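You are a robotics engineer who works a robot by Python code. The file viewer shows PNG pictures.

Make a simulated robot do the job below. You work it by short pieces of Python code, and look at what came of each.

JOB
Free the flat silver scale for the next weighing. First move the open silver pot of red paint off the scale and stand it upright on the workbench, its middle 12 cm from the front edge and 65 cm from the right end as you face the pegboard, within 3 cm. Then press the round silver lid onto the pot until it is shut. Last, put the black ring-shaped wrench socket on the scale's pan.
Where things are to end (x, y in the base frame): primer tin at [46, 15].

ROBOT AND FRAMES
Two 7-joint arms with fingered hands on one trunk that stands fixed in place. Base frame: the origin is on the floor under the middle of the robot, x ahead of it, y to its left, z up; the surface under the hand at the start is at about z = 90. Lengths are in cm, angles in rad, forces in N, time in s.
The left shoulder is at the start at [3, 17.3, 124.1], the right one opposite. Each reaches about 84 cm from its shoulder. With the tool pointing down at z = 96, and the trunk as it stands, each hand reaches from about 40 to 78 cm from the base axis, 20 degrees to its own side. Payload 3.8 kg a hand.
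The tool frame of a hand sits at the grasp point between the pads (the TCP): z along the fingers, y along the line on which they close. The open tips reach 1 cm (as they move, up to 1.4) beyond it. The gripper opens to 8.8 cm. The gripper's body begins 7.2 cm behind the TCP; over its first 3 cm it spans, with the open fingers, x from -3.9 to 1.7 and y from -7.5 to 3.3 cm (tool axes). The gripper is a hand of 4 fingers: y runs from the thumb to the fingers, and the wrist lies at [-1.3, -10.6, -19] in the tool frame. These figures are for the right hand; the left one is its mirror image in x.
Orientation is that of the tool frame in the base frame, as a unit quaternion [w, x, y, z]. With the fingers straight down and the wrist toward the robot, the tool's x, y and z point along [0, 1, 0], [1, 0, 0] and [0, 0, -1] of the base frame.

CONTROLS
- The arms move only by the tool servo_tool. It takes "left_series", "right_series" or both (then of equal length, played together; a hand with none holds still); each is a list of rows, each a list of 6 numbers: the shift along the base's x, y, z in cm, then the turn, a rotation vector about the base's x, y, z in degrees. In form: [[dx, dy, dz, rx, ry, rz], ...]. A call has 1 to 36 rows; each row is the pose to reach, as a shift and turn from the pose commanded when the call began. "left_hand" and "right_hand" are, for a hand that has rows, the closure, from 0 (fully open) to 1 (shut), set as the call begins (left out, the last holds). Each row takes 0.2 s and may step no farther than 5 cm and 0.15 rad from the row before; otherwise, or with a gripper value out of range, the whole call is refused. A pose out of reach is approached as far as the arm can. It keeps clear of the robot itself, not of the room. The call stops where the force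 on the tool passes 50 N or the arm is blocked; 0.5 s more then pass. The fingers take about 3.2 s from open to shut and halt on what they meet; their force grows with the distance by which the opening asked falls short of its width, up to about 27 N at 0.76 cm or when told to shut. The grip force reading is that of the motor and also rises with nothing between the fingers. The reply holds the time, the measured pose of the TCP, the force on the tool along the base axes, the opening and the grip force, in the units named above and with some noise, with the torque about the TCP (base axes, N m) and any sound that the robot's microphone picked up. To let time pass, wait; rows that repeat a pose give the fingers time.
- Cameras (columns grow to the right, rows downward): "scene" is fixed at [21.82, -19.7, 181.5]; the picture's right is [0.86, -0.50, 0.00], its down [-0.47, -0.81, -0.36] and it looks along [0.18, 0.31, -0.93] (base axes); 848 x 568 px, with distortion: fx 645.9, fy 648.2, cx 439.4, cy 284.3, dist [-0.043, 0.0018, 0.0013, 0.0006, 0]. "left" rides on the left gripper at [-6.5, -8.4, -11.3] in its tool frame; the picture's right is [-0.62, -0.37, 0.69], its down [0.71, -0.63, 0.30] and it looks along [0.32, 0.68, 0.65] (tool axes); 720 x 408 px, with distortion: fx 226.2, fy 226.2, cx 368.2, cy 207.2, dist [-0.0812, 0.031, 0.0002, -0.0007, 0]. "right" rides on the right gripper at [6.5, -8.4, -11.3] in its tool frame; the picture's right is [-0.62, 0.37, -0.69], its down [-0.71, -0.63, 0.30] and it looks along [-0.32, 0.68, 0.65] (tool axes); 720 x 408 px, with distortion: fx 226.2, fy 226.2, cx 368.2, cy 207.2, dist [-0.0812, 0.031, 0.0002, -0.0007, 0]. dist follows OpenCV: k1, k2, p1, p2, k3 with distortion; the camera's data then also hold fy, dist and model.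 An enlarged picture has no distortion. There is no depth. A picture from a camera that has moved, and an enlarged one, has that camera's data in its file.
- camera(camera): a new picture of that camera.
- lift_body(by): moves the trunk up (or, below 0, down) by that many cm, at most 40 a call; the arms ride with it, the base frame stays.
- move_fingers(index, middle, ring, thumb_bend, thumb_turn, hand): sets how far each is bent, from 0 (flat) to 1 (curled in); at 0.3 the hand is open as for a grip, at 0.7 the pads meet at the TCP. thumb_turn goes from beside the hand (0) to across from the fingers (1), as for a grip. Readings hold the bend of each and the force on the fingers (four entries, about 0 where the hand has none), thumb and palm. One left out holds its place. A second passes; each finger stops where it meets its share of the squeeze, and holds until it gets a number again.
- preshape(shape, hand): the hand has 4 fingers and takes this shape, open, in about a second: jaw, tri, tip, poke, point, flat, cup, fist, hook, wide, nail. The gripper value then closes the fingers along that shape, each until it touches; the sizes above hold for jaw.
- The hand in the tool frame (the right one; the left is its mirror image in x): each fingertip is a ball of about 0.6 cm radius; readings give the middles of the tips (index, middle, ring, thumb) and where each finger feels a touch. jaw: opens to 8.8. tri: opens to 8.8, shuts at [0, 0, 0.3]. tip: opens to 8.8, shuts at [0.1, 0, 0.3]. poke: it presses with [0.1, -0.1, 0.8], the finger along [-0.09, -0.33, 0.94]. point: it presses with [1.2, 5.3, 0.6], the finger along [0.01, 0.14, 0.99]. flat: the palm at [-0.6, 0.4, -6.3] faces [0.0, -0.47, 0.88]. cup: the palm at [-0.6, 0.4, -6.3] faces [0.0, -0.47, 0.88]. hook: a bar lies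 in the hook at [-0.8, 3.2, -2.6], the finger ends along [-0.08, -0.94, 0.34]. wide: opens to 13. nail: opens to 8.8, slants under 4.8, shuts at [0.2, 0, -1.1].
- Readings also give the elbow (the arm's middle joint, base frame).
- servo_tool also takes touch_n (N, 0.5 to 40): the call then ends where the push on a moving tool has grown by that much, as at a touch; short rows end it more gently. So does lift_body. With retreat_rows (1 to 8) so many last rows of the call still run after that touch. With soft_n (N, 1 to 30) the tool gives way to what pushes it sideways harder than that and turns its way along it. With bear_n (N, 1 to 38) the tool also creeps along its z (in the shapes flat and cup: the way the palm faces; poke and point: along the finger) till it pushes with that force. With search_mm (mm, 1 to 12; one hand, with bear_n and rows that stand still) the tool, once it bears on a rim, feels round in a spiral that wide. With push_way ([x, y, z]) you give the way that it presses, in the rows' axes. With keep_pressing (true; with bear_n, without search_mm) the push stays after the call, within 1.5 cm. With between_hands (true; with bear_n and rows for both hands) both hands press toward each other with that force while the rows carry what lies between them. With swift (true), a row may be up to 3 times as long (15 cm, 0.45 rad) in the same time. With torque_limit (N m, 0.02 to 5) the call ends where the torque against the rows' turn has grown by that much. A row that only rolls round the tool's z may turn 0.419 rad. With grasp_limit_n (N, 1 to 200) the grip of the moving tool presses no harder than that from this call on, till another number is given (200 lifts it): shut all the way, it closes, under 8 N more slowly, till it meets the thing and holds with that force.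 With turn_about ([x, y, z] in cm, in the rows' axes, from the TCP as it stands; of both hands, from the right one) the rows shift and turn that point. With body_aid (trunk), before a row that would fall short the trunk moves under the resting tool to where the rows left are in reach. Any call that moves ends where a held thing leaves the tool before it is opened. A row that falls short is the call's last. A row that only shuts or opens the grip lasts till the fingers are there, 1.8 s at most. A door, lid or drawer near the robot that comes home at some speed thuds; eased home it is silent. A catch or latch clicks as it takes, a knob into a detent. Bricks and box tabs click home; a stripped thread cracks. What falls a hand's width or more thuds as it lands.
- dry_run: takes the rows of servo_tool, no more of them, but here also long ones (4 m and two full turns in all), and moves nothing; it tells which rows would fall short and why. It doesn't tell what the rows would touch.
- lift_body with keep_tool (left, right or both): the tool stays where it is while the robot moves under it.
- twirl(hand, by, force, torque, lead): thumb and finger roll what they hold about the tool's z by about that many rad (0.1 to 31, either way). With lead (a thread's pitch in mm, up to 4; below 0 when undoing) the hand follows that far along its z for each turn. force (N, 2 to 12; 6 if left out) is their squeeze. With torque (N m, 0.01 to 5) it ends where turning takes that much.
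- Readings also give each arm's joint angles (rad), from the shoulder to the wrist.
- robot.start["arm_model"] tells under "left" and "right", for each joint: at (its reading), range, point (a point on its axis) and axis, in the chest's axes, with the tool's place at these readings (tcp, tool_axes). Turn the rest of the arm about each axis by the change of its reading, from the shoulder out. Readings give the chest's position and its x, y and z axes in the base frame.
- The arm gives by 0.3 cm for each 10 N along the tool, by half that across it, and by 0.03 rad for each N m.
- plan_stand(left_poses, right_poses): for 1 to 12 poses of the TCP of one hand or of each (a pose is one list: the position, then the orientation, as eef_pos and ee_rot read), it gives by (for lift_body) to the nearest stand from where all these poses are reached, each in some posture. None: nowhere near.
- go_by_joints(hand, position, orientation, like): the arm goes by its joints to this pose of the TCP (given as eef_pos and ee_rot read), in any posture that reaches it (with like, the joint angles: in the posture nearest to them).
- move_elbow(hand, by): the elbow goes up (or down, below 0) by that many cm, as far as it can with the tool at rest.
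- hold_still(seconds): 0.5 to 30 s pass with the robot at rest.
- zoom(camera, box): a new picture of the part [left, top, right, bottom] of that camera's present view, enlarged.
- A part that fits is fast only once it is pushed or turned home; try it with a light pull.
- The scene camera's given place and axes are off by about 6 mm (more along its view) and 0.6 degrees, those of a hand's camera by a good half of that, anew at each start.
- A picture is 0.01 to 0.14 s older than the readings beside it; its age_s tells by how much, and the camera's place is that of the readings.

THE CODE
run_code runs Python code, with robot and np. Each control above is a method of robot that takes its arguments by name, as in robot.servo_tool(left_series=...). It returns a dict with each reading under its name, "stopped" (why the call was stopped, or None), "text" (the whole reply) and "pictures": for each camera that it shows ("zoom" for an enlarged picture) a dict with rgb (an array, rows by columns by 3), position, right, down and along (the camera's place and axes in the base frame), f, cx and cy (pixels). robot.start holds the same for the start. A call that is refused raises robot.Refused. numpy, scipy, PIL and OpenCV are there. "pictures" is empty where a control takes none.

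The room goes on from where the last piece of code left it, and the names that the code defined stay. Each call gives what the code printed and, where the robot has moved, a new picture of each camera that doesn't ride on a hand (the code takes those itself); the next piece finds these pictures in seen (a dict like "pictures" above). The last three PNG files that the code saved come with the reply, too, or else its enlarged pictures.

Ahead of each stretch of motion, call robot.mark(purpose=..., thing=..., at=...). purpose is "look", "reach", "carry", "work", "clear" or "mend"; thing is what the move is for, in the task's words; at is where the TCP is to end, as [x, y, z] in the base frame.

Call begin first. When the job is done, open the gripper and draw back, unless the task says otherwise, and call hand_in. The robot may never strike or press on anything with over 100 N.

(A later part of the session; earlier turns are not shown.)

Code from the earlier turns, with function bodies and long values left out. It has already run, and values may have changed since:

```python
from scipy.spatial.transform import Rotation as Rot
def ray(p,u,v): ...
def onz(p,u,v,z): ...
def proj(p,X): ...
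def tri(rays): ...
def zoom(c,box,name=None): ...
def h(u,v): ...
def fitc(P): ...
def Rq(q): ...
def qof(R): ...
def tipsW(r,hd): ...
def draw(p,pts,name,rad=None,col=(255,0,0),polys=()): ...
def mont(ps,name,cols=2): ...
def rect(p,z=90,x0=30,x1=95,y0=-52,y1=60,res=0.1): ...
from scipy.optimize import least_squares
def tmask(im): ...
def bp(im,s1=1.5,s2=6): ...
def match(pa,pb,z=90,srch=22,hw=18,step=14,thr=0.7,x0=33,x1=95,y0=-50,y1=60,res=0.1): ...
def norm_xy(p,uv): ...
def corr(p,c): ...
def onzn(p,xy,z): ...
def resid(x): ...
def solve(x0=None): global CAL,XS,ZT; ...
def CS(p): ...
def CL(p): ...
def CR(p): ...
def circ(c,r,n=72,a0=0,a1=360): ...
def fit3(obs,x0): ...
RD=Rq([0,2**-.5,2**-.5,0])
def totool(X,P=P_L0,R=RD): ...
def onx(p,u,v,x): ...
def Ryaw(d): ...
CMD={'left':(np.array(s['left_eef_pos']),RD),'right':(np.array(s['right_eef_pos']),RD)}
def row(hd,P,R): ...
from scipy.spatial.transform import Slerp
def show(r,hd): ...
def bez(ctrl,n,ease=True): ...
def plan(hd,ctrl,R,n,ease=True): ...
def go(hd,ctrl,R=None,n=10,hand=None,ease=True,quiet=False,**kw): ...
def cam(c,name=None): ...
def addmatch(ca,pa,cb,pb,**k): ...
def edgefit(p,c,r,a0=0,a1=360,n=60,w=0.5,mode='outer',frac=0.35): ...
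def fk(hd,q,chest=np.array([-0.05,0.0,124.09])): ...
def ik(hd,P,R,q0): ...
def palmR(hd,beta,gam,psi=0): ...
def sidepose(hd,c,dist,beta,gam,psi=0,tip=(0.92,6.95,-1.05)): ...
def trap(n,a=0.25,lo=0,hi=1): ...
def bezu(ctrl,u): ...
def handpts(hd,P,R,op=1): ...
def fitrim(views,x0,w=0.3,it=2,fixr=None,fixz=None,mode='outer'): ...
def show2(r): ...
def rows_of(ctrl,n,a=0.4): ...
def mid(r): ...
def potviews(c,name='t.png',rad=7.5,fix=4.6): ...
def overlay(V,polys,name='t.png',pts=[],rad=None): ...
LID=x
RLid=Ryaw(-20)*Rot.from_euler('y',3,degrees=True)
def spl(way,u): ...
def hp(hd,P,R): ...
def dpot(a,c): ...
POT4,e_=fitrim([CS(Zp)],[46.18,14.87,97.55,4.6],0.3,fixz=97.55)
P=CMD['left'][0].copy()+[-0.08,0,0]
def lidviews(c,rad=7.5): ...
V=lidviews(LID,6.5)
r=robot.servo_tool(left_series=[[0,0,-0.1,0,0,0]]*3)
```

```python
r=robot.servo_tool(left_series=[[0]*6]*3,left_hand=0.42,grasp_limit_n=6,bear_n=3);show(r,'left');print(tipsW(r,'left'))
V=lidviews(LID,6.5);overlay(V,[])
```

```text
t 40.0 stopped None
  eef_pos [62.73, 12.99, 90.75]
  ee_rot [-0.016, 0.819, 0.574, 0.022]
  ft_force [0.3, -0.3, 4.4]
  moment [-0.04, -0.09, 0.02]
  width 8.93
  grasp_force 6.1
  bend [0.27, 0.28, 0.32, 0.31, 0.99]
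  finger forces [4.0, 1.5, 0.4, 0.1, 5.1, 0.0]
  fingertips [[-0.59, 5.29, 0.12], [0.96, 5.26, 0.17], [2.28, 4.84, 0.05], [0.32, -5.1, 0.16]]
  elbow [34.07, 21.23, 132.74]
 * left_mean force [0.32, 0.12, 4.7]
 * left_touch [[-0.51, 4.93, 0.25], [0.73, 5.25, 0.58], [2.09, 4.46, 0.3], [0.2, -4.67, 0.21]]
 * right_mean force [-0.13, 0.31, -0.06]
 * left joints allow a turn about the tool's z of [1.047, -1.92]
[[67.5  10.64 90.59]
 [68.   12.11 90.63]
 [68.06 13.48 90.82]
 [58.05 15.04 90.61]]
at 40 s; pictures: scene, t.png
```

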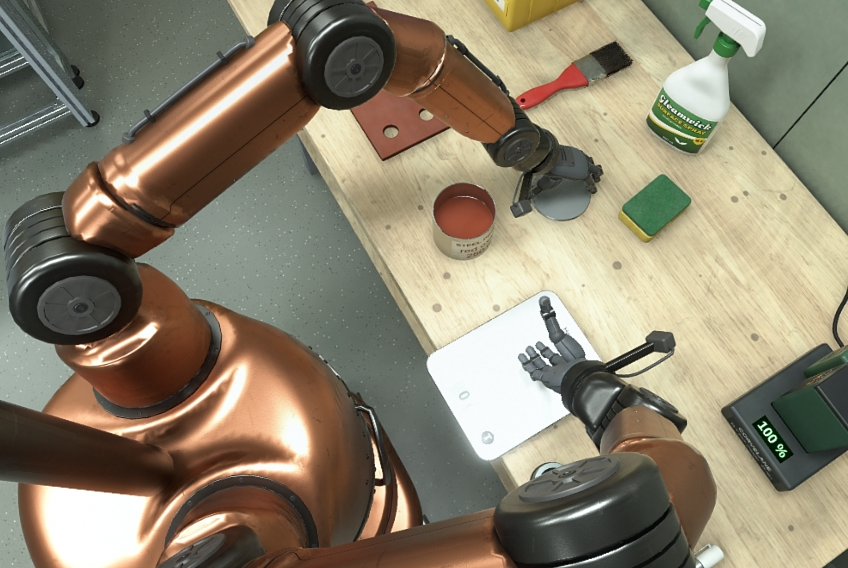

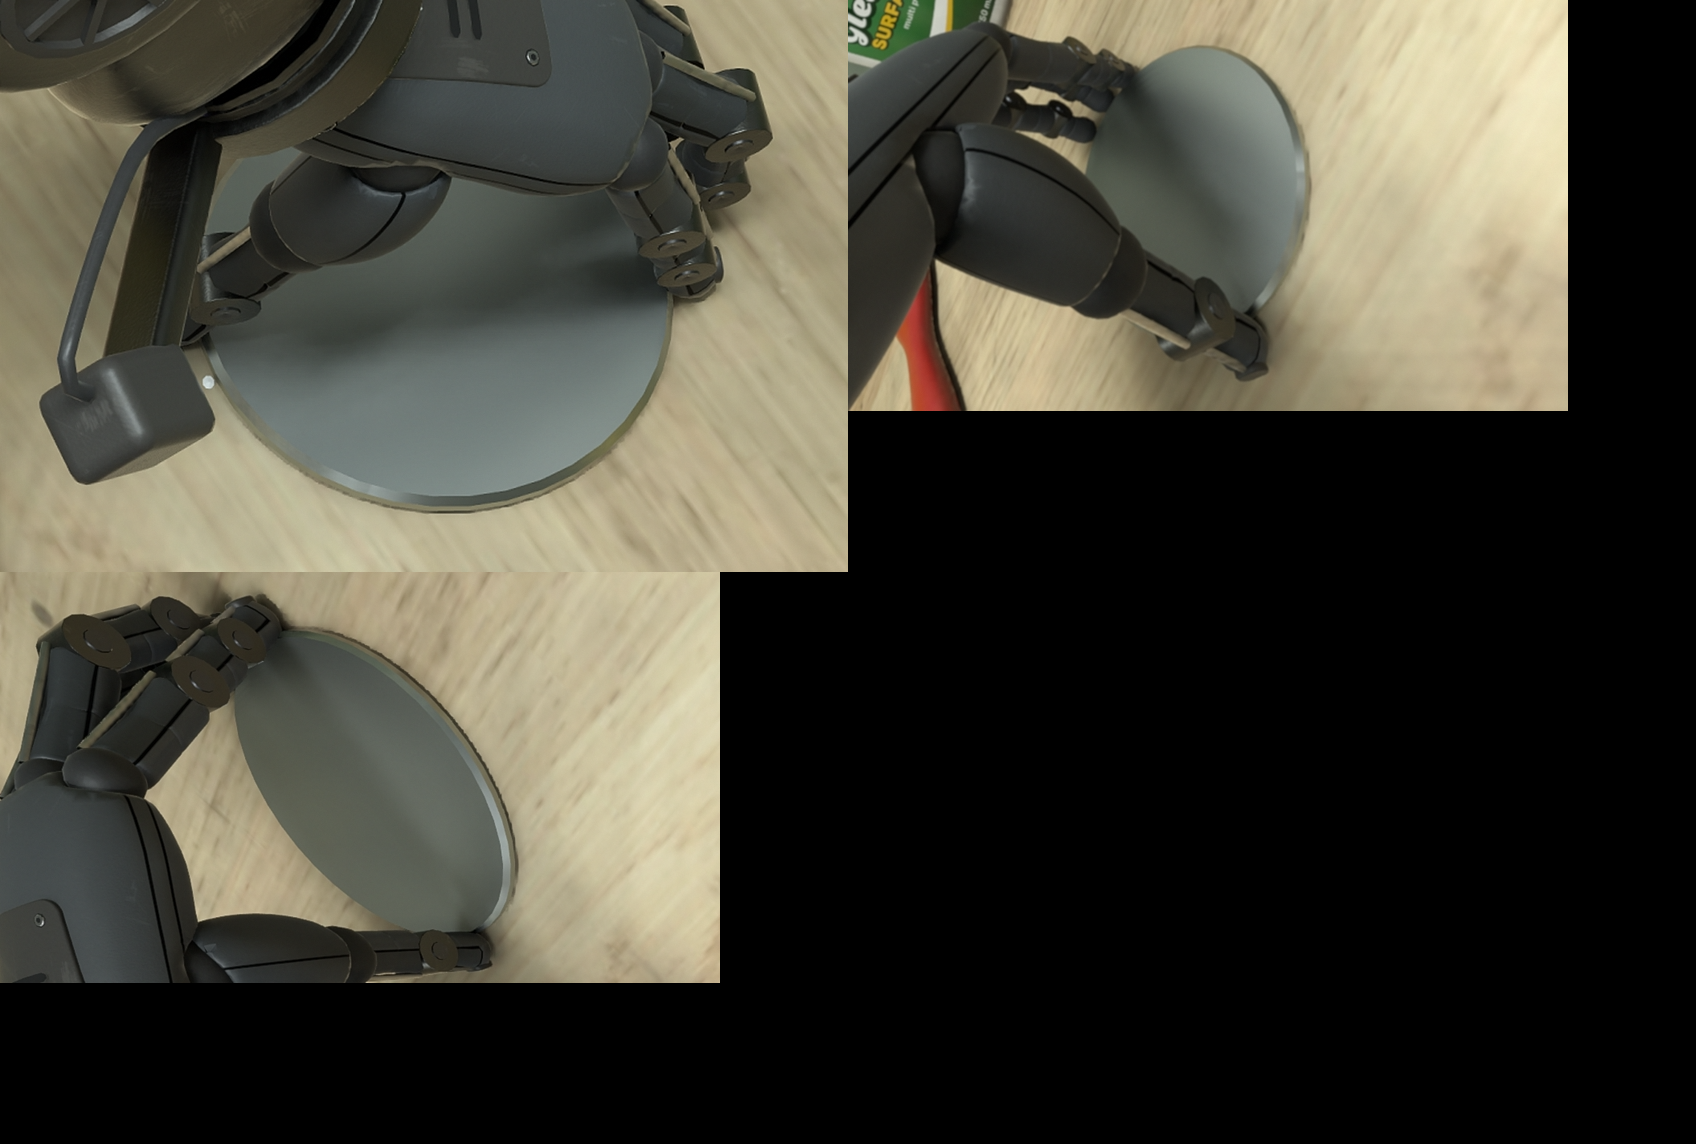

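```python
robot.mark(purpose='carry',thing='round silver lid',at=[46.0,14.8,98.2])
CMD['left']=(np.array(r['left_eef_pos']),RLid)
r=go('left',[CMD['left'][0]+[0,0,1.3]],n=4);print(tipsW(r,'left'))
V=lidviews(LID,7);overlay(V,[circ(LID,4.8)])
```

```text
t 41.2 stopped stopped in row 4 (left hand): the held thing left the tool; the commanded pose is now the measured one
  eef_pos [62.72, 12.96, 91.78]
  ee_rot [-0.017, 0.819, 0.573, 0.021]
  ft_force [-0.6, 0.3, 0.0]
  moment [0.01, -0.02, -0.04]
  width 7.8
  grasp_force 0.1
  bend [0.36, 0.32, 0.35, 0.36, 0.98]
  finger forces [0.0, 0.1, 0.0, 0.1, 0.1, 0.0]
  fingertips [[-0.47, 4.2, 0.38], [0.87, 4.84, 0.29], [2.29, 4.47, -0.02], [-0.04, -4.21, 0.28]]
  elbow [33.73, 21.15, 133.69]
 * left joints allow a turn about the tool's z of [1.222, -1.92]
 * stopped in row 4 (left hand) the held thing left the tool; the commanded pose is now the measured one
[[66.51 11.1  91.36]
 [67.57 12.13 91.52]
 [67.7  13.58 91.91]
 [58.76 14.38 91.51]]
at 41 s; pictures: scene, t.png
```

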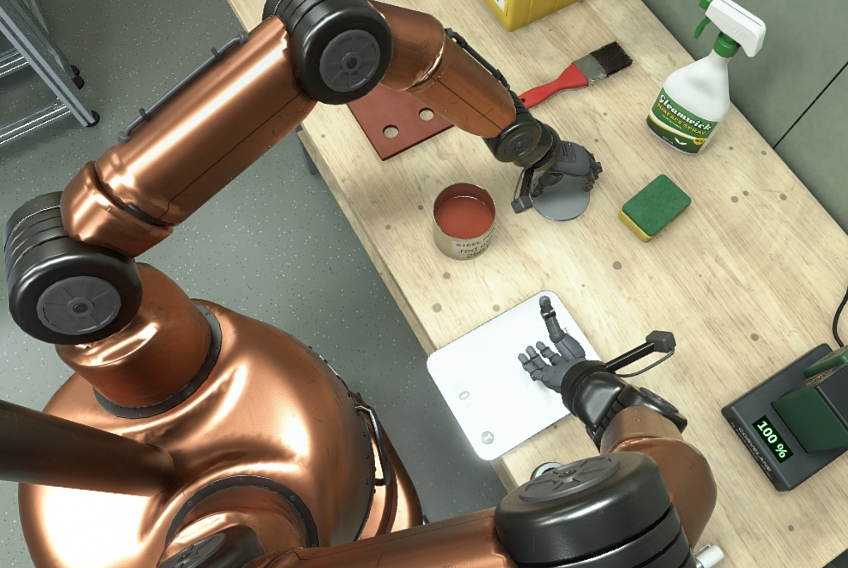

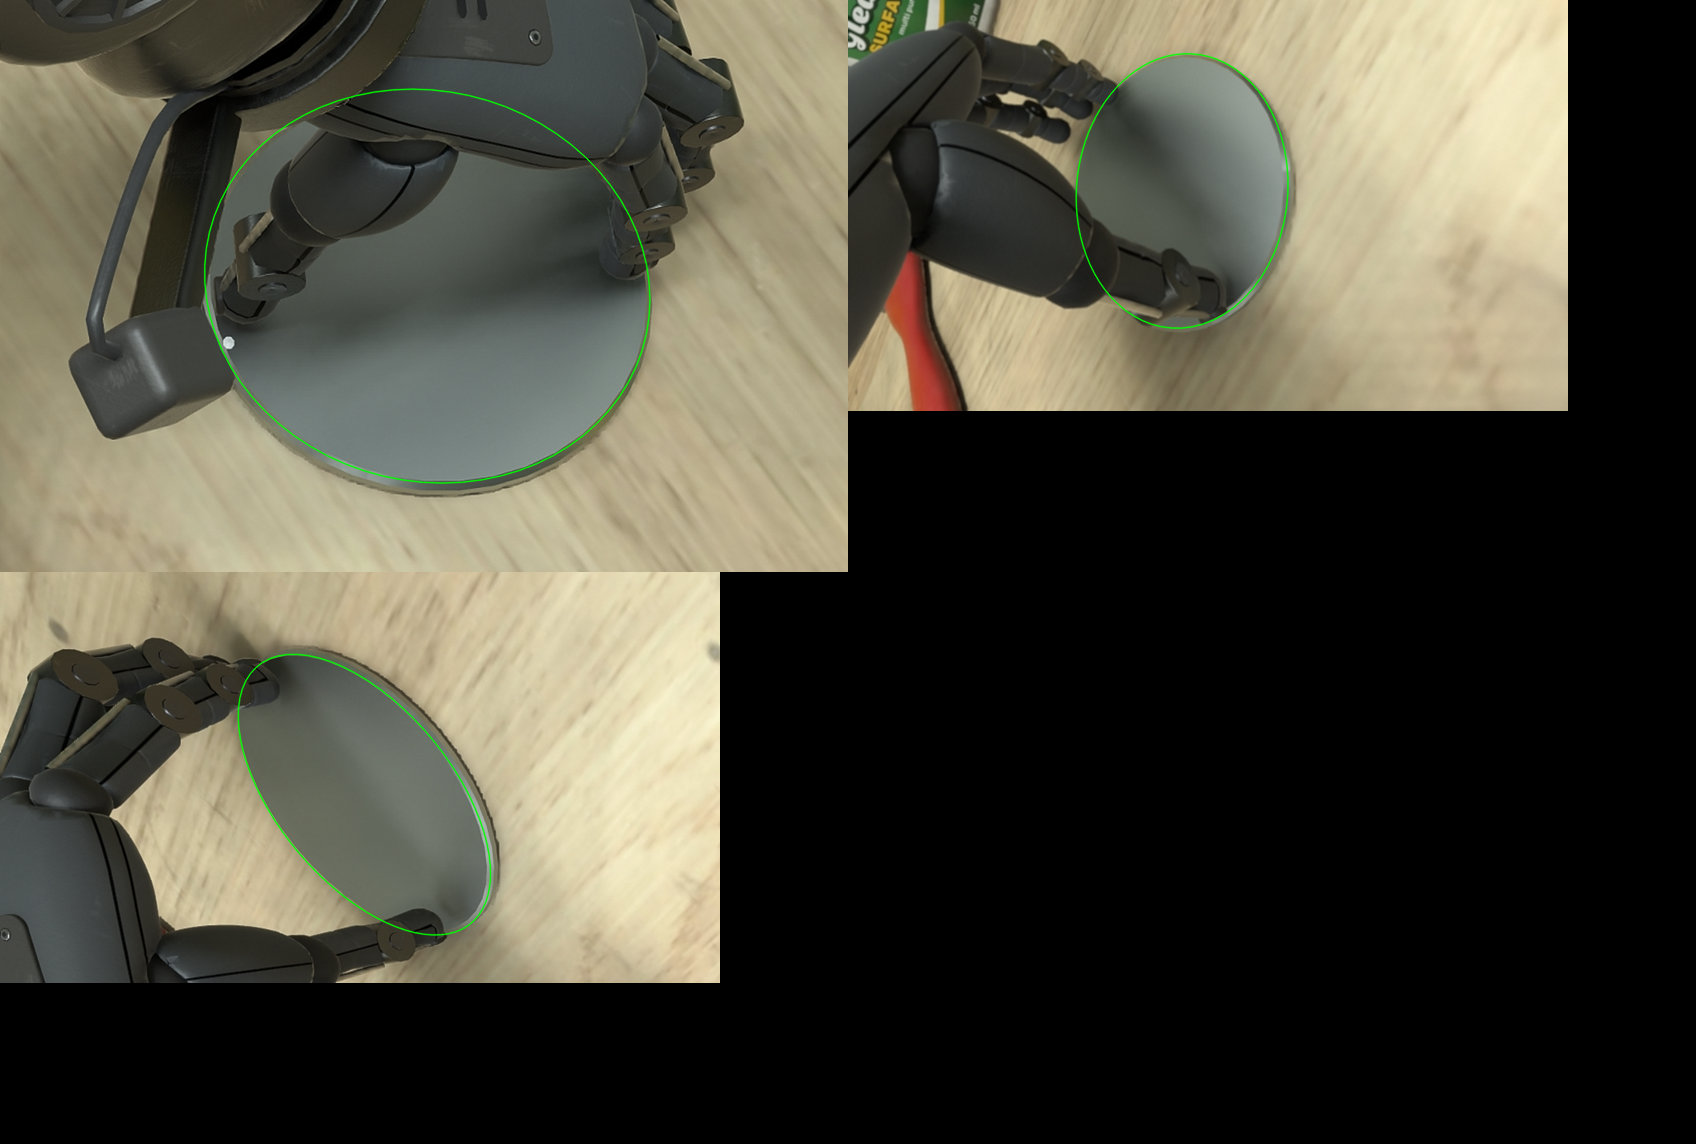

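```python
LID2,e=fitrim([V[1],V[2]],LID,0.3,fixr=4.8,fixz=90.47);print(LID2,e)
for v,(a0,a1) in zip(V,[(-170,-40),(-130,-40),(-170,-40)]):
    ee=edgefit(v,[*LID[:2],90.2],4.8,a0,a1,40,0.45,'outer');A=onzn(v,norm_xy(v,ee),90.15)
    so_=least_squares(lambda y:np.linalg.norm(A[:,:2]-y,axis=1)-4.85,LID[:2],loss='cauchy',f_scale=0.04);print(so_.x)
def R4(hd,psi=0,roll=28,pitch=2):
    sg=1 if hd=='left' else -1
    return Rot.from_euler('z',psi,degrees=True)*Rot.from_euler('y',pitch,degrees=True)*Rot.from_euler('x',-sg*roll,degrees=True)*RD
def P4(hd,c,d,psi=0):
    sg=1 if hd=='left' else -1
    return np.array(c)+Rot.from_euler('z',psi,degrees=True).apply([0,sg*d,0])
print(r['left_joint angles'],r['right_joint angles'])
for psi in(-10,0,12):
    ser={};print('psi',psi)
    for hd in('left','right'):
        q=r[hd+'_joint angles'];ser[hd+'_series']=[]
        for c,d in (([62.8,13,94],5.5),([62.8,13,90.9],3.8),([62.8,13,100],3.8),([54,14,100],3.8),([46.2,14.9,100],3.8),([46.2,14.9,98],3.8)):
            P,R=P4(hd,c,d,psi),R4(hd,psi);q,e=ik(hd,P,R,q);pts=fk(hd,q)[2]
            print(' ',hd,P,q,round(e,2),'elbow',pts[3],'wrist',pts[5]);ser[hd+'_series'].append(row(hd,P,R))
    print(robot.dry_run(**ser)['text'])
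```

```text
[63.12 13.22 90.26  4.8 ] 0.041146045835377176
[62.84 12.92]
[63.06 13.07]
[62.92 12.84]
[-0.003, 1.141, -0.129, 1.422, -0.154, -0.042, -0.337] [0.037, 0.792, -0.173, 1.937, 0.911, 0.726, 0.621]
psi -10
  left [63.76 18.42 94.  ] [ 0.52  1.21  0.41  1.15  0.05  0.4  -0.59] 0.0 elbow [ 30.85  33.56 127.03] wrist [ 55.62  30.02 110.54]
  left [63.46 16.74 90.9 ] [ 0.51  1.28  0.41  1.14  0.05  0.34 -0.61] 0.0 elbow [ 31.37  32.87 124.87] wrist [ 55.33  28.35 107.43]
  left [ 63.46  16.74 100.  ] [ 0.46  1.06  0.38  1.27  0.07  0.39 -0.5 ] 0.0 elbow [ 30.18  32.95 132.17] wrist [ 55.33  28.35 116.53]
  left [ 54.66  17.74 100.  ] [ 0.66  0.89  0.5   1.72  0.06  0.18 -0.57] 0.0 elbow [ 25.17  37.87 135.75] wrist [ 46.54  29.35 116.53]
  left [ 46.86  18.64 100.  ] [ 0.89  0.79  0.62  2.03  0.02  0.04 -0.63] 0.0 elbow [ 20.26  41.34 137.37] wrist [ 38.73  30.25 116.53]
  left [46.86 18.64 98.  ] [ 0.89  0.85  0.6   2.01  0.    0.01 -0.65] 0.0 elbow [ 20.85  41.78 135.65] wrist [ 38.73  30.25 114.53]
  right [61.84  7.58 94.  ] [-0.33  1.27 -0.14  1.4   0.35 -0.2   0.19] 0.0 elbow [ 33.25 -10.32 133.2 ] wrist [ 50.24  -0.54 110.53]
  right [62.14  9.26 90.9 ] [-0.34  1.38 -0.15  1.3   0.37 -0.2   0.19] 0.0 elbow [ 33.6   -8.72 130.11] wrist [ 50.53   1.13 107.42]
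  right [ 62.14   9.26 100.  ] [-0.47  1.17 -0.26  1.42  0.43 -0.09  0.22] 0.0 elbow [ 31.08  -8.17 137.34] wrist [ 50.53   1.13 116.52]
  right [ 53.34  10.26 100.  ] [-0.53  1.04 -0.19  1.8   0.42 -0.34  0.27] 0.0 elbow [ 28.78  -8.28 141.47] wrist [ 41.73   2.13 116.52]
  right [ 45.54  11.16 100.  ] [-0.61  0.98 -0.14  2.07  0.46 -0.55  0.33] 0.0 elbow [ 26.7   -7.27 143.73] wrist [ 33.93   3.03 116.52]
  right [45.54 11.16 98.  ] [-0.59  1.04 -0.12  2.05  0.42 -0.59  0.35] 0.0 elbow [ 27.79  -6.91 142.13] wrist [ 33.93   3.03 114.52]
every row is in reach
left fingertips at the last pose, as now bent (base frame): [[51.0, 17.3, 97.8], [51.7, 18.5, 97.3], [51.7, 19.9, 96.9], [42.7, 19.3, 98.0]]
right fingertips at the last pose, as now bent (base frame): [[52.3, 9.9, 99.2], [52.2, 8.8, 98.4], [51.9, 7.4, 98.0], [38.3, 12.0, 99.5]]
psi 0
  left [62.8 18.5 94. ] [ 0.53  1.14  0.39  1.35 -0.01  0.16 -0.38] 0.0 elbow [ 30.02  34.44 129.11] wrist [ 52.78  28.52 110.53]
  left [62.8 16.8 90.9] [ 0.52  1.22  0.39  1.31 -0.02  0.11 -0.4 ] 0.0 elbow [ 30.86  33.6  126.72] wrist [ 52.78  26.82 107.43]
  left [ 62.8  16.8 100. ] [ 0.44  0.99  0.34  1.44  0.03  0.18 -0.3 ] 0.0 elbow [ 29.43  33.02 134.27] wrist [ 52.78  26.82 116.53]
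  left [ 54.   17.8 100. ] [ 0.64  0.83  0.46  1.85 -0.02 -0.03 -0.34] 0.0 elbow [ 24.68  37.42 137.35] wrist [ 43.98  27.82 116.53]
  left [ 46.2  18.7 100. ] [ 0.85  0.74  0.56  2.14 -0.1  -0.17 -0.35] 0.0 elbow [ 20.12  40.51 138.92] wrist [ 36.18  28.72 116.53]
  left [46.2 18.7 98. ] [ 0.85  0.8   0.54  2.12 -0.12 -0.2  -0.37] 0.0 elbow [ 20.86  40.99 137.18] wrist [ 36.18  28.72 114.53]
  right [62.8  7.5 94. ] [-0.17  1.29  0.02  1.29  0.22 -0.07  0.01] 0.0 elbow [ 34.39 -14.03 131.21] wrist [ 52.78  -2.52 110.53]
  right [62.8  9.2 90.9] [-0.18  1.39  0.02  1.21  0.22 -0.08  0.01] 0.0 elbow [ 34.71 -12.48 128.3 ] wrist [ 52.78  -0.82 107.42]
  right [ 62.8   9.2 100. ] [-0.3   1.18 -0.08  1.34  0.28  0.01  0.07] 0.0 elbow [ 32.73 -12.07 135.75] wrist [ 52.78  -0.82 116.52]
  right [ 54.   10.2 100. ] [-0.34  1.03 -0.02  1.75  0.28 -0.27  0.1 ] 0.0 elbow [ 30.73 -12.68 140.13] wrist [ 43.98   0.18 116.52]
  right [ 46.2  11.1 100. ] [-0.41  0.96  0.01  2.03  0.31 -0.49  0.14] 0.0 elbow [ 29.09 -12.04 142.52] wrist [ 36.18   1.08 116.52]
  right [46.2 11.1 98. ] [-0.38  1.02  0.02  2.01  0.28 -0.52  0.15] 0.0 elbow [ 30.13 -11.83 140.89] wrist [ 36.18   1.08 114.52]
every row is in reach
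left fingertips at the last pose, as now bent (base frame): [[50.5, 18.1, 97.8], [51.0, 19.4, 97.3], [50.7, 20.8, 96.9], [42.0, 18.6, 98.0]]
right fingertips at the last pose, as now bent (base frame): [[53.1, 11.1, 99.2], [53.2, 9.9, 98.4], [53.1, 8.6, 98.0], [39.0, 10.7, 99.5]]
psi 12
  left [61.66 18.38 94.  ] [ 0.45  1.06  0.27  1.54 -0.02 -0.1  -0.12] 0.0 elbow [ 30.13  33.1  132.06] wrist [ 49.77  26.1  110.53]
  left [62.01 16.72 90.9 ] [ 0.43  1.15  0.26  1.48 -0.03 -0.14 -0.12] 0.0 elbow [ 31.31  32.07 129.48] wrist [ 50.12  24.44 107.43]
  left [ 62.01  16.72 100.  ] [ 0.33  0.92  0.19  1.6   0.05 -0.05 -0.06] 0.0 elbow [ 29.34  30.92 137.13] wrist [ 50.12  24.44 116.53]
  left [ 53.21  17.72 100.  ] [ 0.49  0.76  0.29  1.98 -0.04 -0.25 -0.05] 0.0 elbow [ 25.23  34.64 140.08] wrist [ 41.33  25.44 116.53]
  left [ 45.41  18.62 100.  ] [ 0.64  0.66  0.34  2.27 -0.14 -0.41 -0.03] 0.0 elbow [ 21.57  37.11 141.82] wrist [ 33.53  26.34 116.53]
  left [45.41 18.62 98.  ] [ 0.65  0.72  0.32  2.25 -0.16 -0.45 -0.05] 0.0 elbow [ 22.59  37.6  140.06] wrist [ 33.52  26.34 114.53]
  right [63.94  7.62 94.  ] [-0.07  1.36  0.14  1.1   0.25  0.16 -0.31] 0.0 elbow [ 35.06 -16.02 128.21] wrist [ 56.22  -4.26 110.53]
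  right [63.59  9.28 90.9 ] [-0.08  1.45  0.15  1.03  0.25  0.14 -0.32] 0.0 elbow [ 35.21 -14.66 125.48] wrist [ 55.87  -2.6  107.42]
  right [ 63.59   9.28 100.  ] [-0.17  1.23  0.07  1.18  0.28  0.2  -0.22] 0.0 elbow [ 33.97 -14.63 133.08] wrist [ 55.87  -2.6  116.52]
  right [ 54.79  10.28 100.  ] [-0.15  1.06  0.16  1.64  0.26 -0.11 -0.21] 0.0 elbow [ 32.37 -16.9  137.69] wrist [ 47.07  -1.6  116.52]
  right [ 46.99  11.18 100.  ] [-0.16  0.98  0.22  1.95  0.26 -0.35 -0.17] 0.0 elbow [ 31.17 -17.41 140.05] wrist [ 39.27  -0.7  116.52]
  right [46.99 11.18 98.  ] [-0.14  1.04  0.23  1.93  0.23 -0.38 -0.17] 0.0 elbow [ 32.08 -17.44 138.32] wrist [ 39.27  -0.7  114.52]
every row is in reach
left fingertips at the last pose, as now bent (base frame): [[49.8, 18.9, 97.8], [50.0, 20.3, 97.3], [49.4, 21.6, 96.9], [41.4, 17.7, 98.0]]
right fingertips at the last pose, as now bent (base frame): [[53.8, 12.6, 99.2], [54.1, 11.5, 98.4], [54.3, 10.2, 98.0], [40.1, 9.3, 99.5]]
at 41 s; pictures: scene
```

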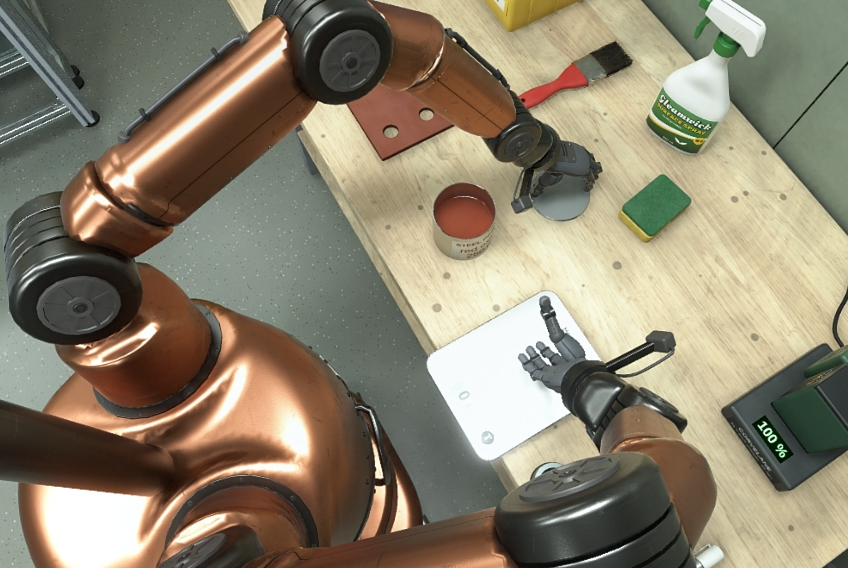

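```python
LC=np.array([62.9,12.95,93.8]);RL4=R4('left',0,30,2);RR4=R4('right',0,30,2)
PL=P4('left',LC,5.7);PR=P4('right',LC,5.7)
n=17
P0,Ra=CMD['left']
TLp=bezu([P0,P0+[0,0.5,2.5],PL+[0,0,0.5],PL],trap(n,0.4,0,0.8));TLr=Slerp([0,1],Rot.concatenate([Ra,RL4]))(trap(n,0.4,0.08,0.8))
P0,Ra=CMD['right']
TRp=bezu([P0,P0+[10,0,0],PR+[0,-5,4],PR],trap(n,0.3));TRr=Slerp([0,1],Rot.concatenate([Ra,RR4]))(trap(n,0.25,0,0.95))
for i in range(n):
    a=hp('left',TLp[i],TLr[i]);b=hp('right',TRp[i],TRr[i])
    print(i,round(dpot(a,POT4),1),round(dpot(b,POT4),1),round(np.linalg.norm(a[:,None]-b[None],axis=2).min(),1),round(b[:,2].min(),1),end=' | ')
dmin=min(np.linalg.norm(hp('left',TLp[i],TLr[i])[:,None]-hp('right',TRp[i],TRr[i])[None],axis=2).min() for i in range(n))
SER=dict(left_series=[row('left',p,q) for p,q in zip(TLp,TLr)],right_series=[row('right',p,q) for p,q in zip(TRp,TRr)])
t=robot.dry_run(**SER)['text'];print(t)
if dmin>8 and t.startswith('every row'):
    robot.mark(purpose='mend',thing='round silver lid',at=[62.9,17.7,90.9])
    r=robot.preshape(shape='tip',hand='right');print(r['right_fingertips'],r['right_bend'])
    r=robot.servo_tool(**SER,right_hand=0.49,grasp_limit_n=200)
    if not r['stopped']:
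        CMD['left']=(PL,RL4);CMD['right']=(PR,RR4)
        r=robot.preshape(shape='tip',hand='left')
    show2(r);print(r['left_fingertips'],r['right_fingertips'])
    V=lidviews(LID,8);overlay(V,[circ([62.9,12.95,90.47],4.8)])
```

```text
0 5.3 17.5 18.0 96.5 | 1 5.3 17.6 17.5 96.4 | 2 5.3 17.8 16.8 96.3 | 3 5.3 18.1 16.2 96.2 | 4 5.4 17.8 15.6 96.0 | 5 5.5 16.8 15.4 95.7 | 6 5.6 15.6 15.3 95.5 | 7 5.8 14.4 15.5 95.2 | 8 5.9 13.1 15.7 94.9 | 9 6.1 11.9 16.0 94.7 | 10 6.1 10.8 16.2 94.5 | 11 6.1 9.9 16.2 94.2 | 12 6.1 9.2 14.9 94.1 | 13 6.1 8.8 13.3 93.9 | 14 6.1 8.5 12.2 93.8 | 15 6.1 8.2 11.6 93.6 | 16 6.1 8.1 11.4 93.4 | every row is in reach
left fingertips at the last pose, as now bent (base frame): [[67.2, 18.1, 93.7], [67.7, 19.3, 93.0], [67.4, 20.7, 92.6], [58.7, 18.6, 93.8]]
right fingertips at the last pose, as now bent (base frame): [[69.8, 7.2, 95.0], [69.9, 6.1, 94.1], [69.8, 4.7, 93.7], [55.7, 6.8, 95.3]]
[[-0.05, 5.01, 0.23], [-0.78, -0.2, -3.63], [-2.15, -0.62, -4.15], [0.11, -5.1, 0.14]] [0.3, 0.91, 0.92, 0.33, 0.97]
t 46.8 stopped None
left
  eef_pos=[62.94, 18.78, 93.99]
  ee_rot=[0.169, 0.68, 0.686, -0.196]
  ft_force=[-0.5, -0.4, 0.1]
  mean force=None
  width=7.69
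  bend=[0.31, 0.92, 0.92, 0.33, 0.98]
  finger forces=[0.1, 0.0, 0.1, 0.0, 0.1, 0.1]
  tips [[67.86, 18.54, 93.64], [62.79, 21.33, 96.95], [62.49, 22.7, 96.65], [57.98, 18.75, 94.16]]
right
  eef_pos=[62.87, 7.49, 93.87]
  ee_rot=[-0.198, 0.688, 0.677, 0.171]
  ft_force=[-1.0, -0.2, -0.9]
  mean force=None
  width=4.41
  bend=[0.49, 0.93, 0.95, 0.5, 1.0]
  finger forces=[0.0, 0.1, 0.2, 0.0, 0.1, 0.0]
  tips [[65.67, 7.64, 93.51], [62.67, 4.82, 96.91], [62.4, 3.38, 96.84], [59.95, 7.63, 93.75]]

[[-0.12, 4.93, 0.25], [0.74, -0.27, -3.83], [2.08, -0.56, -4.24], [-0.02, -4.96, 0.04]] [[0.02, 2.81, 0.29], [-0.78, -0.31, -3.96], [-2.07, -0.57, -4.62], [-0.01, -2.91, 0.27]]
at 48 s; pictures: scene, t.png
```

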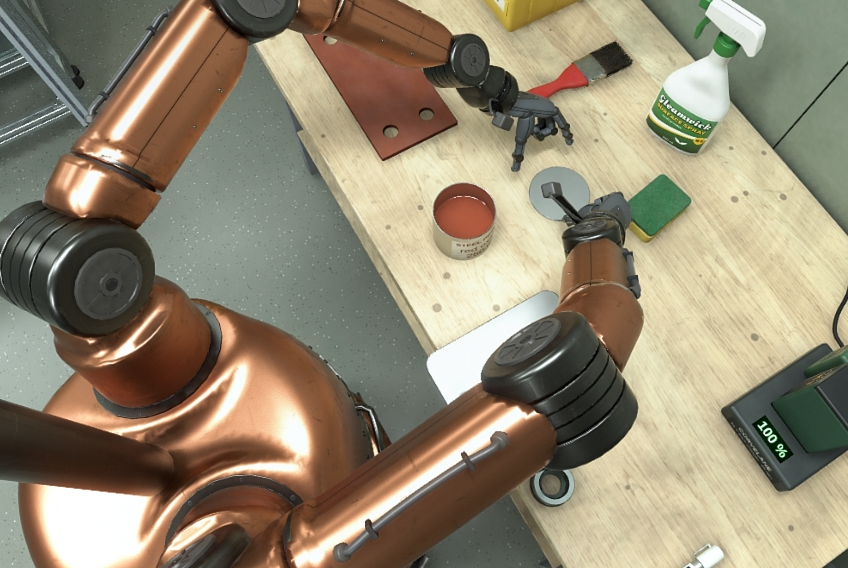

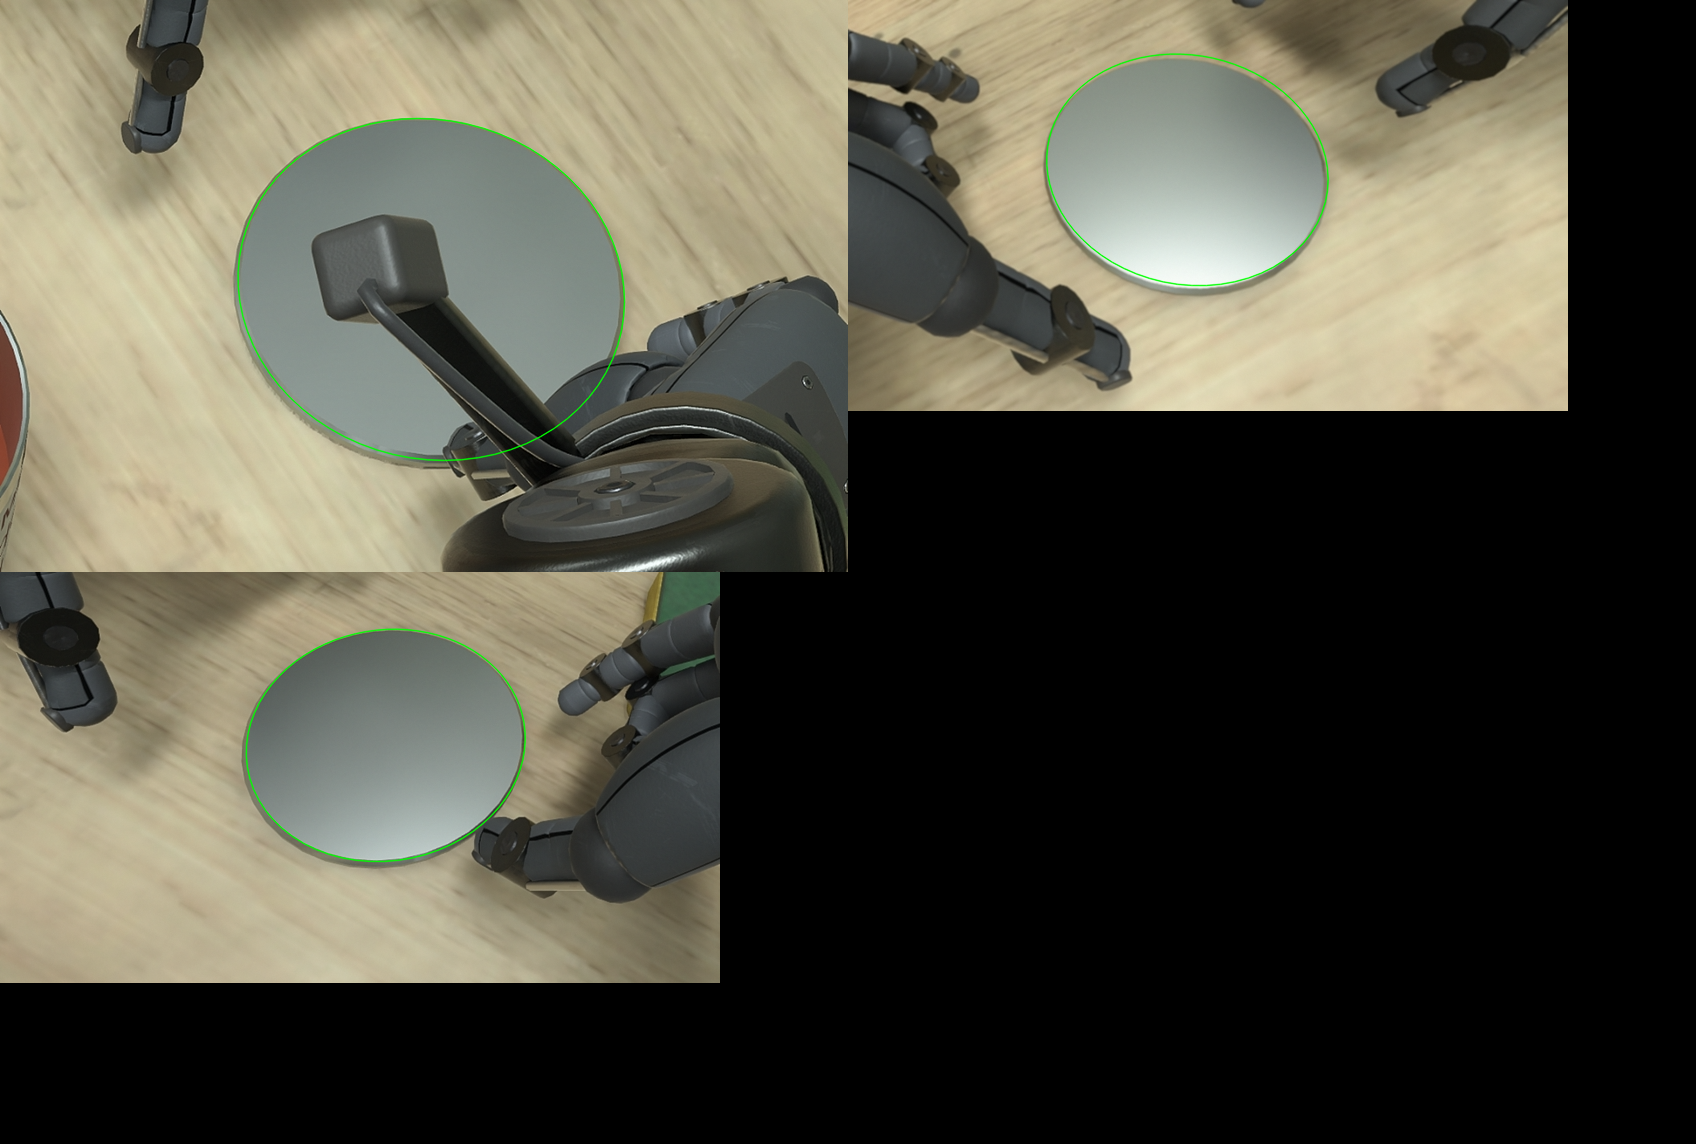

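```python
PRm=np.array(r['right_eef_pos']);RRm=Rq(r['right_ee_rot'])
X,e=tri([ray(V[1],1470-848,52),ray(V[2],511,843-572)]);print('R thumb IP',totool(X,PRm,RRm),e)
o,d=ray(V[2],594,668-572);o=totool(o,PRm,RRm);d=RRm.inv().apply(d);print('R idx DIP',o+d*(0.6-o[0])/d[0])
for v in V:
    ee=edgefit(v,[62.82,12.95,90.4],4.8,0,360,72,0.3,'max');A=onzn(v,norm_xy(v,ee),90.45)
    so_=least_squares(lambda y:np.linalg.norm(A[:,:2]-y[:2],axis=1)-y[2],[62.9,13,4.8],loss='cauchy',f_scale=0.05);print(so_.x)
L9=cam('left');R9=cam('right')
def zat(cn,C,p,X,w):
    uv=proj(C(p),X)[0];H,W=p['rgb'].shape[:2]
    return C(zoom(cn,[int(max(0,uv[0]-w)),int(max(0,uv[1]-w*.7)),int(min(W,uv[0]+w)),int(min(H,uv[1]+w*.7))]))
tl,tr=tipsW(r,'left'),tipsW(r,'right')
mont([zat('left',CL,L9,tr[3]+[0,0,.5],45),zat('left',CL,L9,tr[0]+[0,0,.5],35),zat('right',CR,R9,tl[3]+[0,0,.5],45),zat('right',CR,R9,tl[0]+[0,0,.5],35)],'a.png')
mont([L9,R9],'b.png')
```

```text
R thumb IP [ 0.54 -3.65 -1.38] [0.017089413839652144, 0.017089413839642142]
R idx DIP [ 0.6   3.13 -1.03]
[62.8  12.89  4.9 ]
[62.83 13.1   4.75]
[62.85 13.02  4.77]
at 51 s; pictures: a.png, b.png
```

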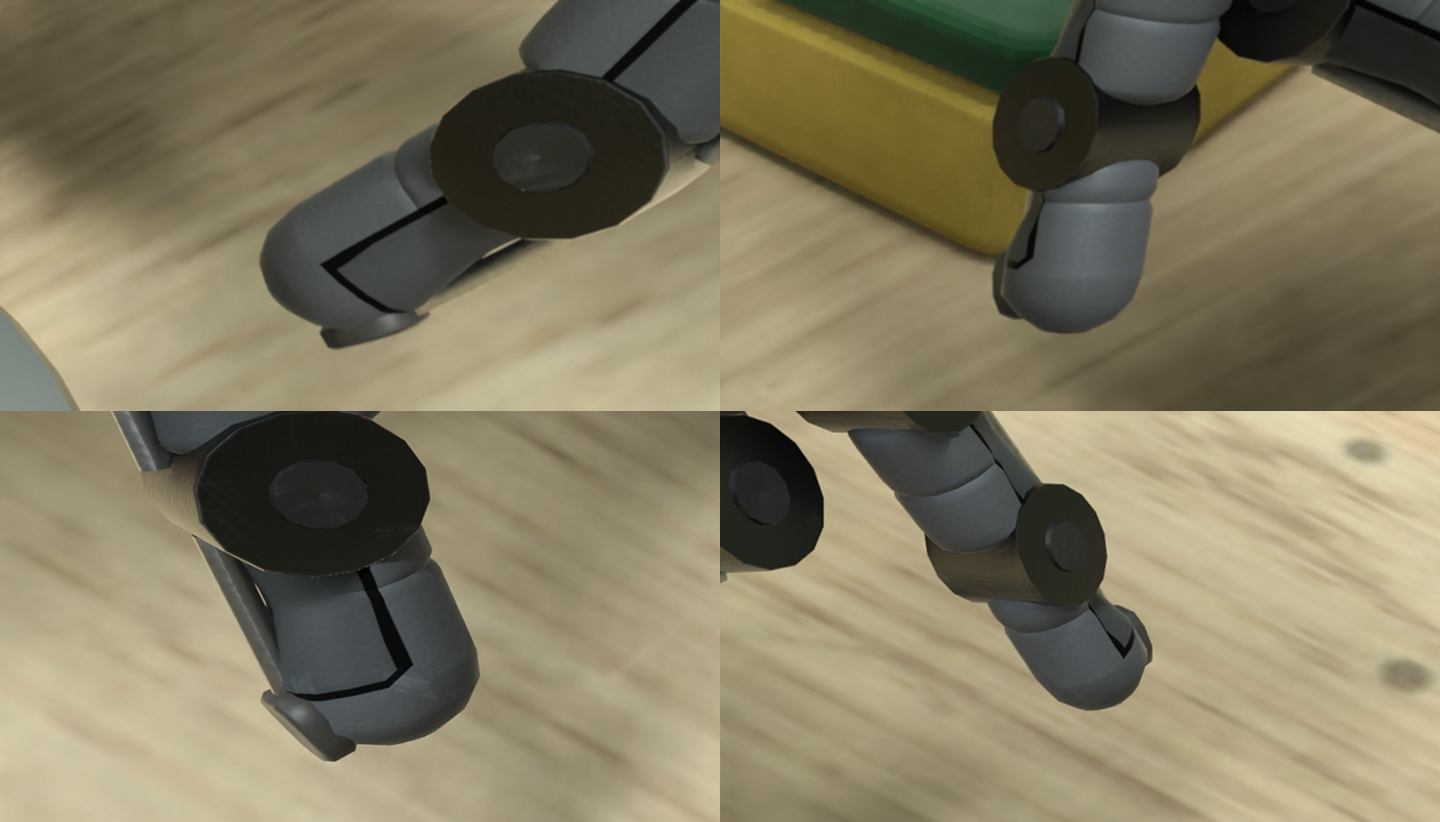

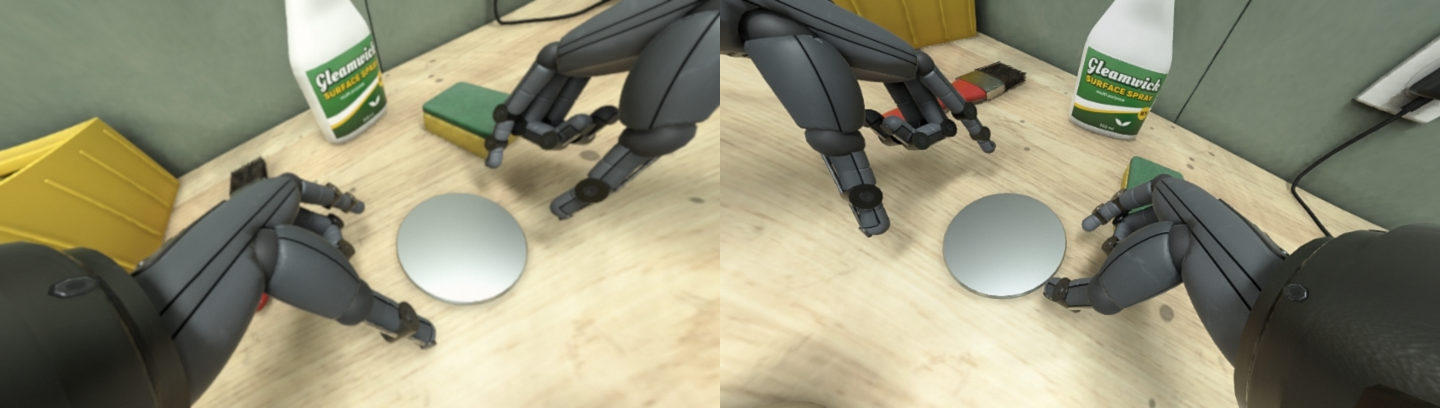

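```python
def go2(PL,PR,n,RLn=None,RRn=None,viaL=(),viaR=(),a=0.45,quiet=False,**kw):
    ser={};fin={}
    for hd,P,R,via in(('left',PL,RLn,viaL),('right',PR,RRn,viaR)):
        P0,Ra=CMD[hd];R=Ra if R is None else R;u=trap(n,a)
        ser[hd+'_series']=[row(hd,p,q) for p,q in zip(bezu([P0,*via,P],u),Slerp([0,1],Rot.concatenate([Ra,R]))(np.clip(u,0,1)))];fin[hd]=(np.array(P,float),R)
    r=robot.servo_tool(**ser,**kw)
    for hd in fin: CMD[hd]=(np.array(r[hd+'_eef_pos']),fin[hd][1]) if r['stopped'] else fin[hd]
    if not quiet: show2(r)
    return r
RL4=R4('left',0,30,0.7);RR4=R4('right',0,30,0.7)
r=go2([62.85,18.0,90.6],[62.88,7.9,90.6],8,RL4,RR4,left_hand=0.43,right_hand=0.43)
V=lidviews(LID,7);overlay(V,[])
```

```text
t 54.4 stopped None
left
  eef_pos=[63.0, 18.04, 90.96]
  ee_rot=[0.179, 0.682, 0.685, -0.185]
  ft_force=[0.2, 2.0, 6.2]
  mean force=None
  width=4.94
  bend=[0.47, 0.93, 0.95, 0.47, 1.0]
  finger forces=[2.2, 0.0, 0.0, 0.0, 3.7, 0.1]
  tips [[66.03, 17.88, 90.7], [62.74, 20.69, 93.98], [62.46, 22.17, 93.92], [59.83, 17.88, 90.68]]
  touch [[0.31, 3.3, 0.94], None, None, [0.34, -3.47, 0.91]]
right
  eef_pos=[62.78, 7.96, 90.97]
  ee_rot=[-0.186, 0.685, 0.681, 0.18]
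  ft_force=[0.9, -0.3, 6.6]
  mean force=None
  width=4.91
  bend=[0.47, 0.93, 0.95, 0.48, 1.0]
  finger forces=[3.3, 0.0, 0.1, 0.0, 2.6, 0.1]
  tips [[65.77, 8.16, 90.76], [62.49, 5.31, 94.01], [62.23, 3.86, 93.94], [59.66, 8.14, 90.77]]
  touch [[-0.43, 3.33, 0.89], None, None, [-0.39, -3.38, 0.98]]
at 54 s; pictures: scene, t.png
```

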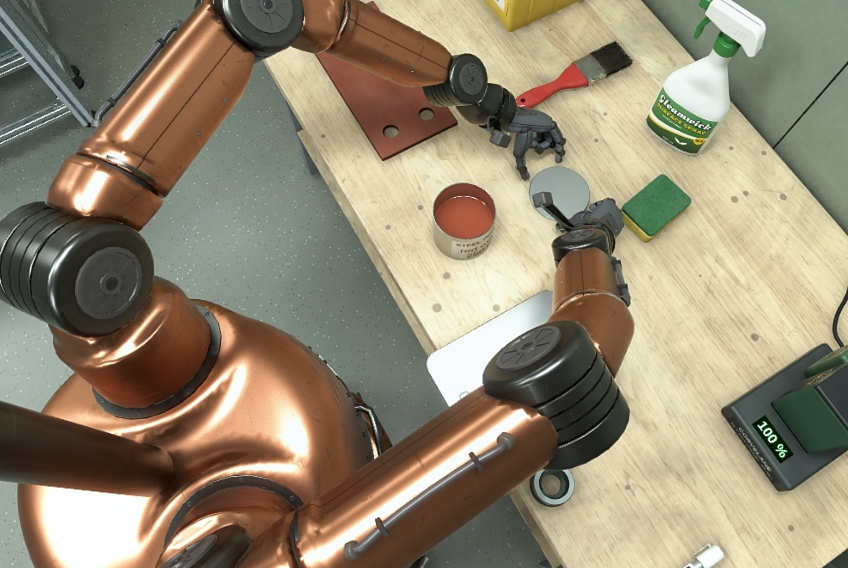

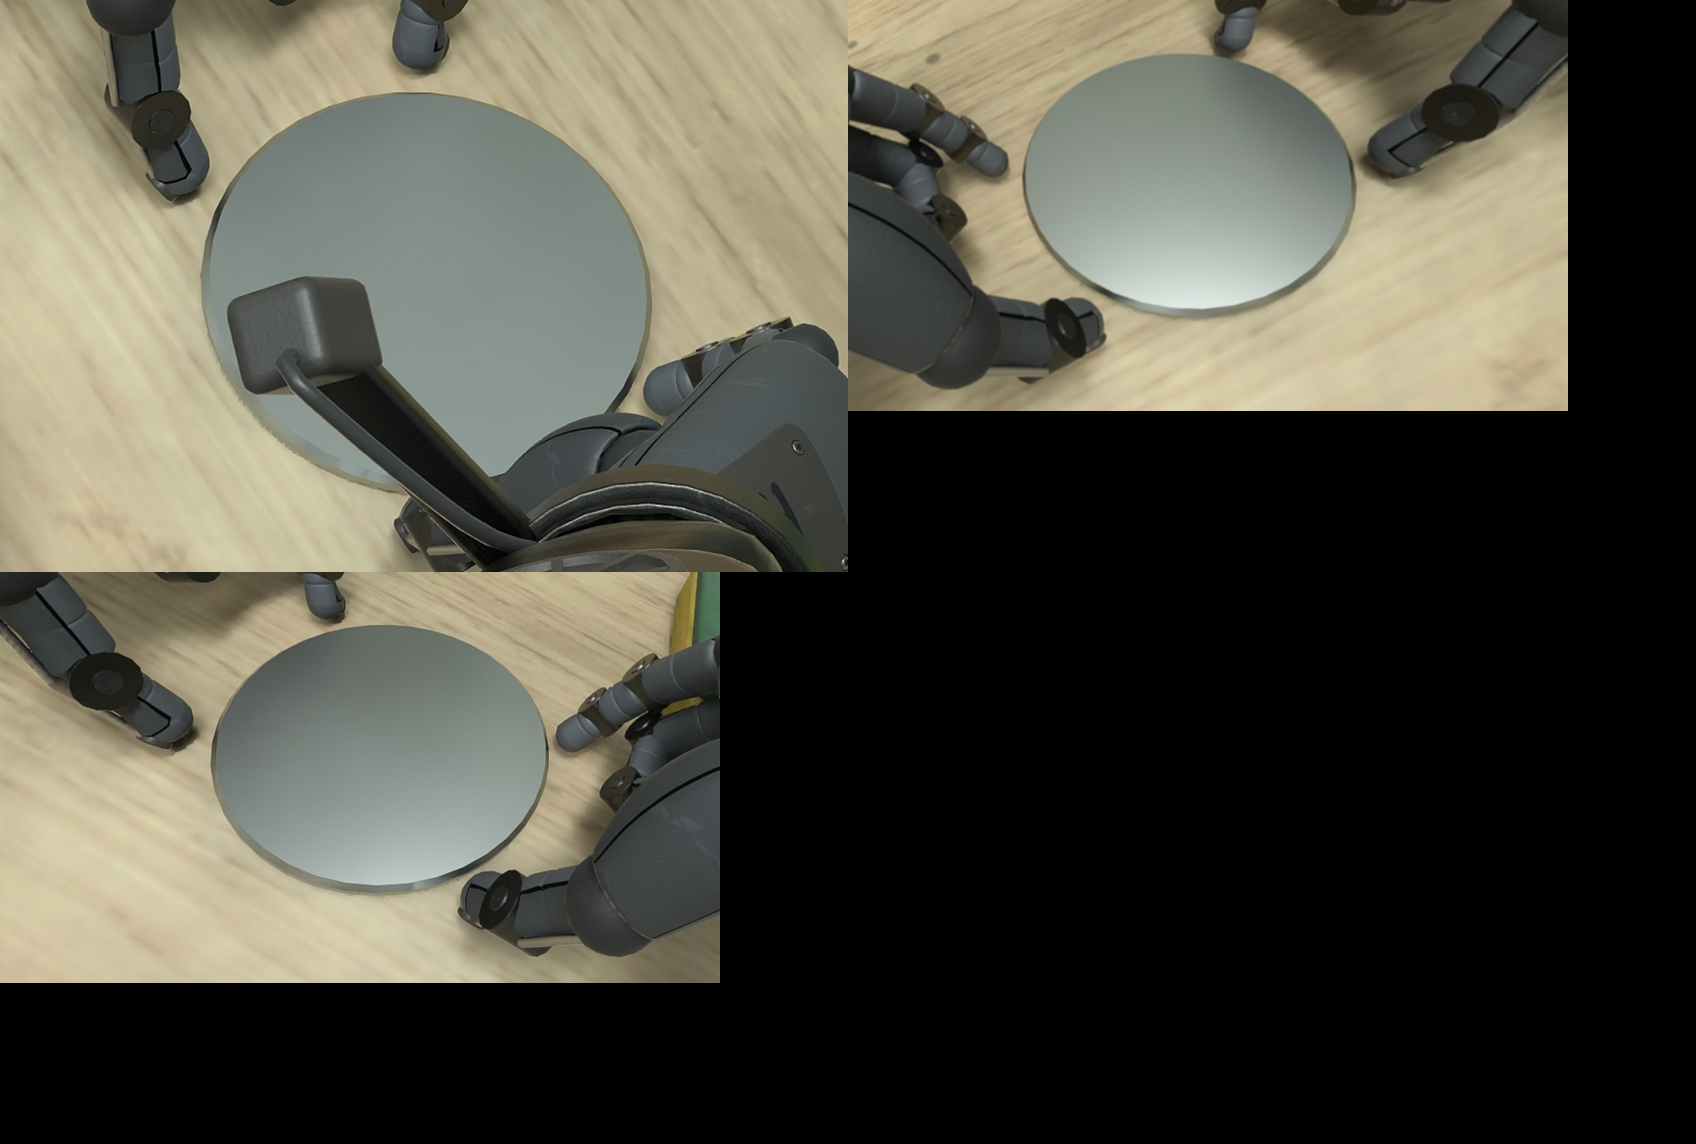

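```python
S9=cam('scene');R9=cam('right');L9=cam('left')
A1=zat('scene',CS,S9,[63,21,94],45);A2=zat('right',CR,R9,[64,21,93],70);A3=zat('left',CL,L9,[64,5,93],70);A4=zat('scene',CS,S9,[54.5,13,104],90)
mont([A1,A2,A4,A3],'a.png')
```

```text
at 54 s; pictures: a.png
```

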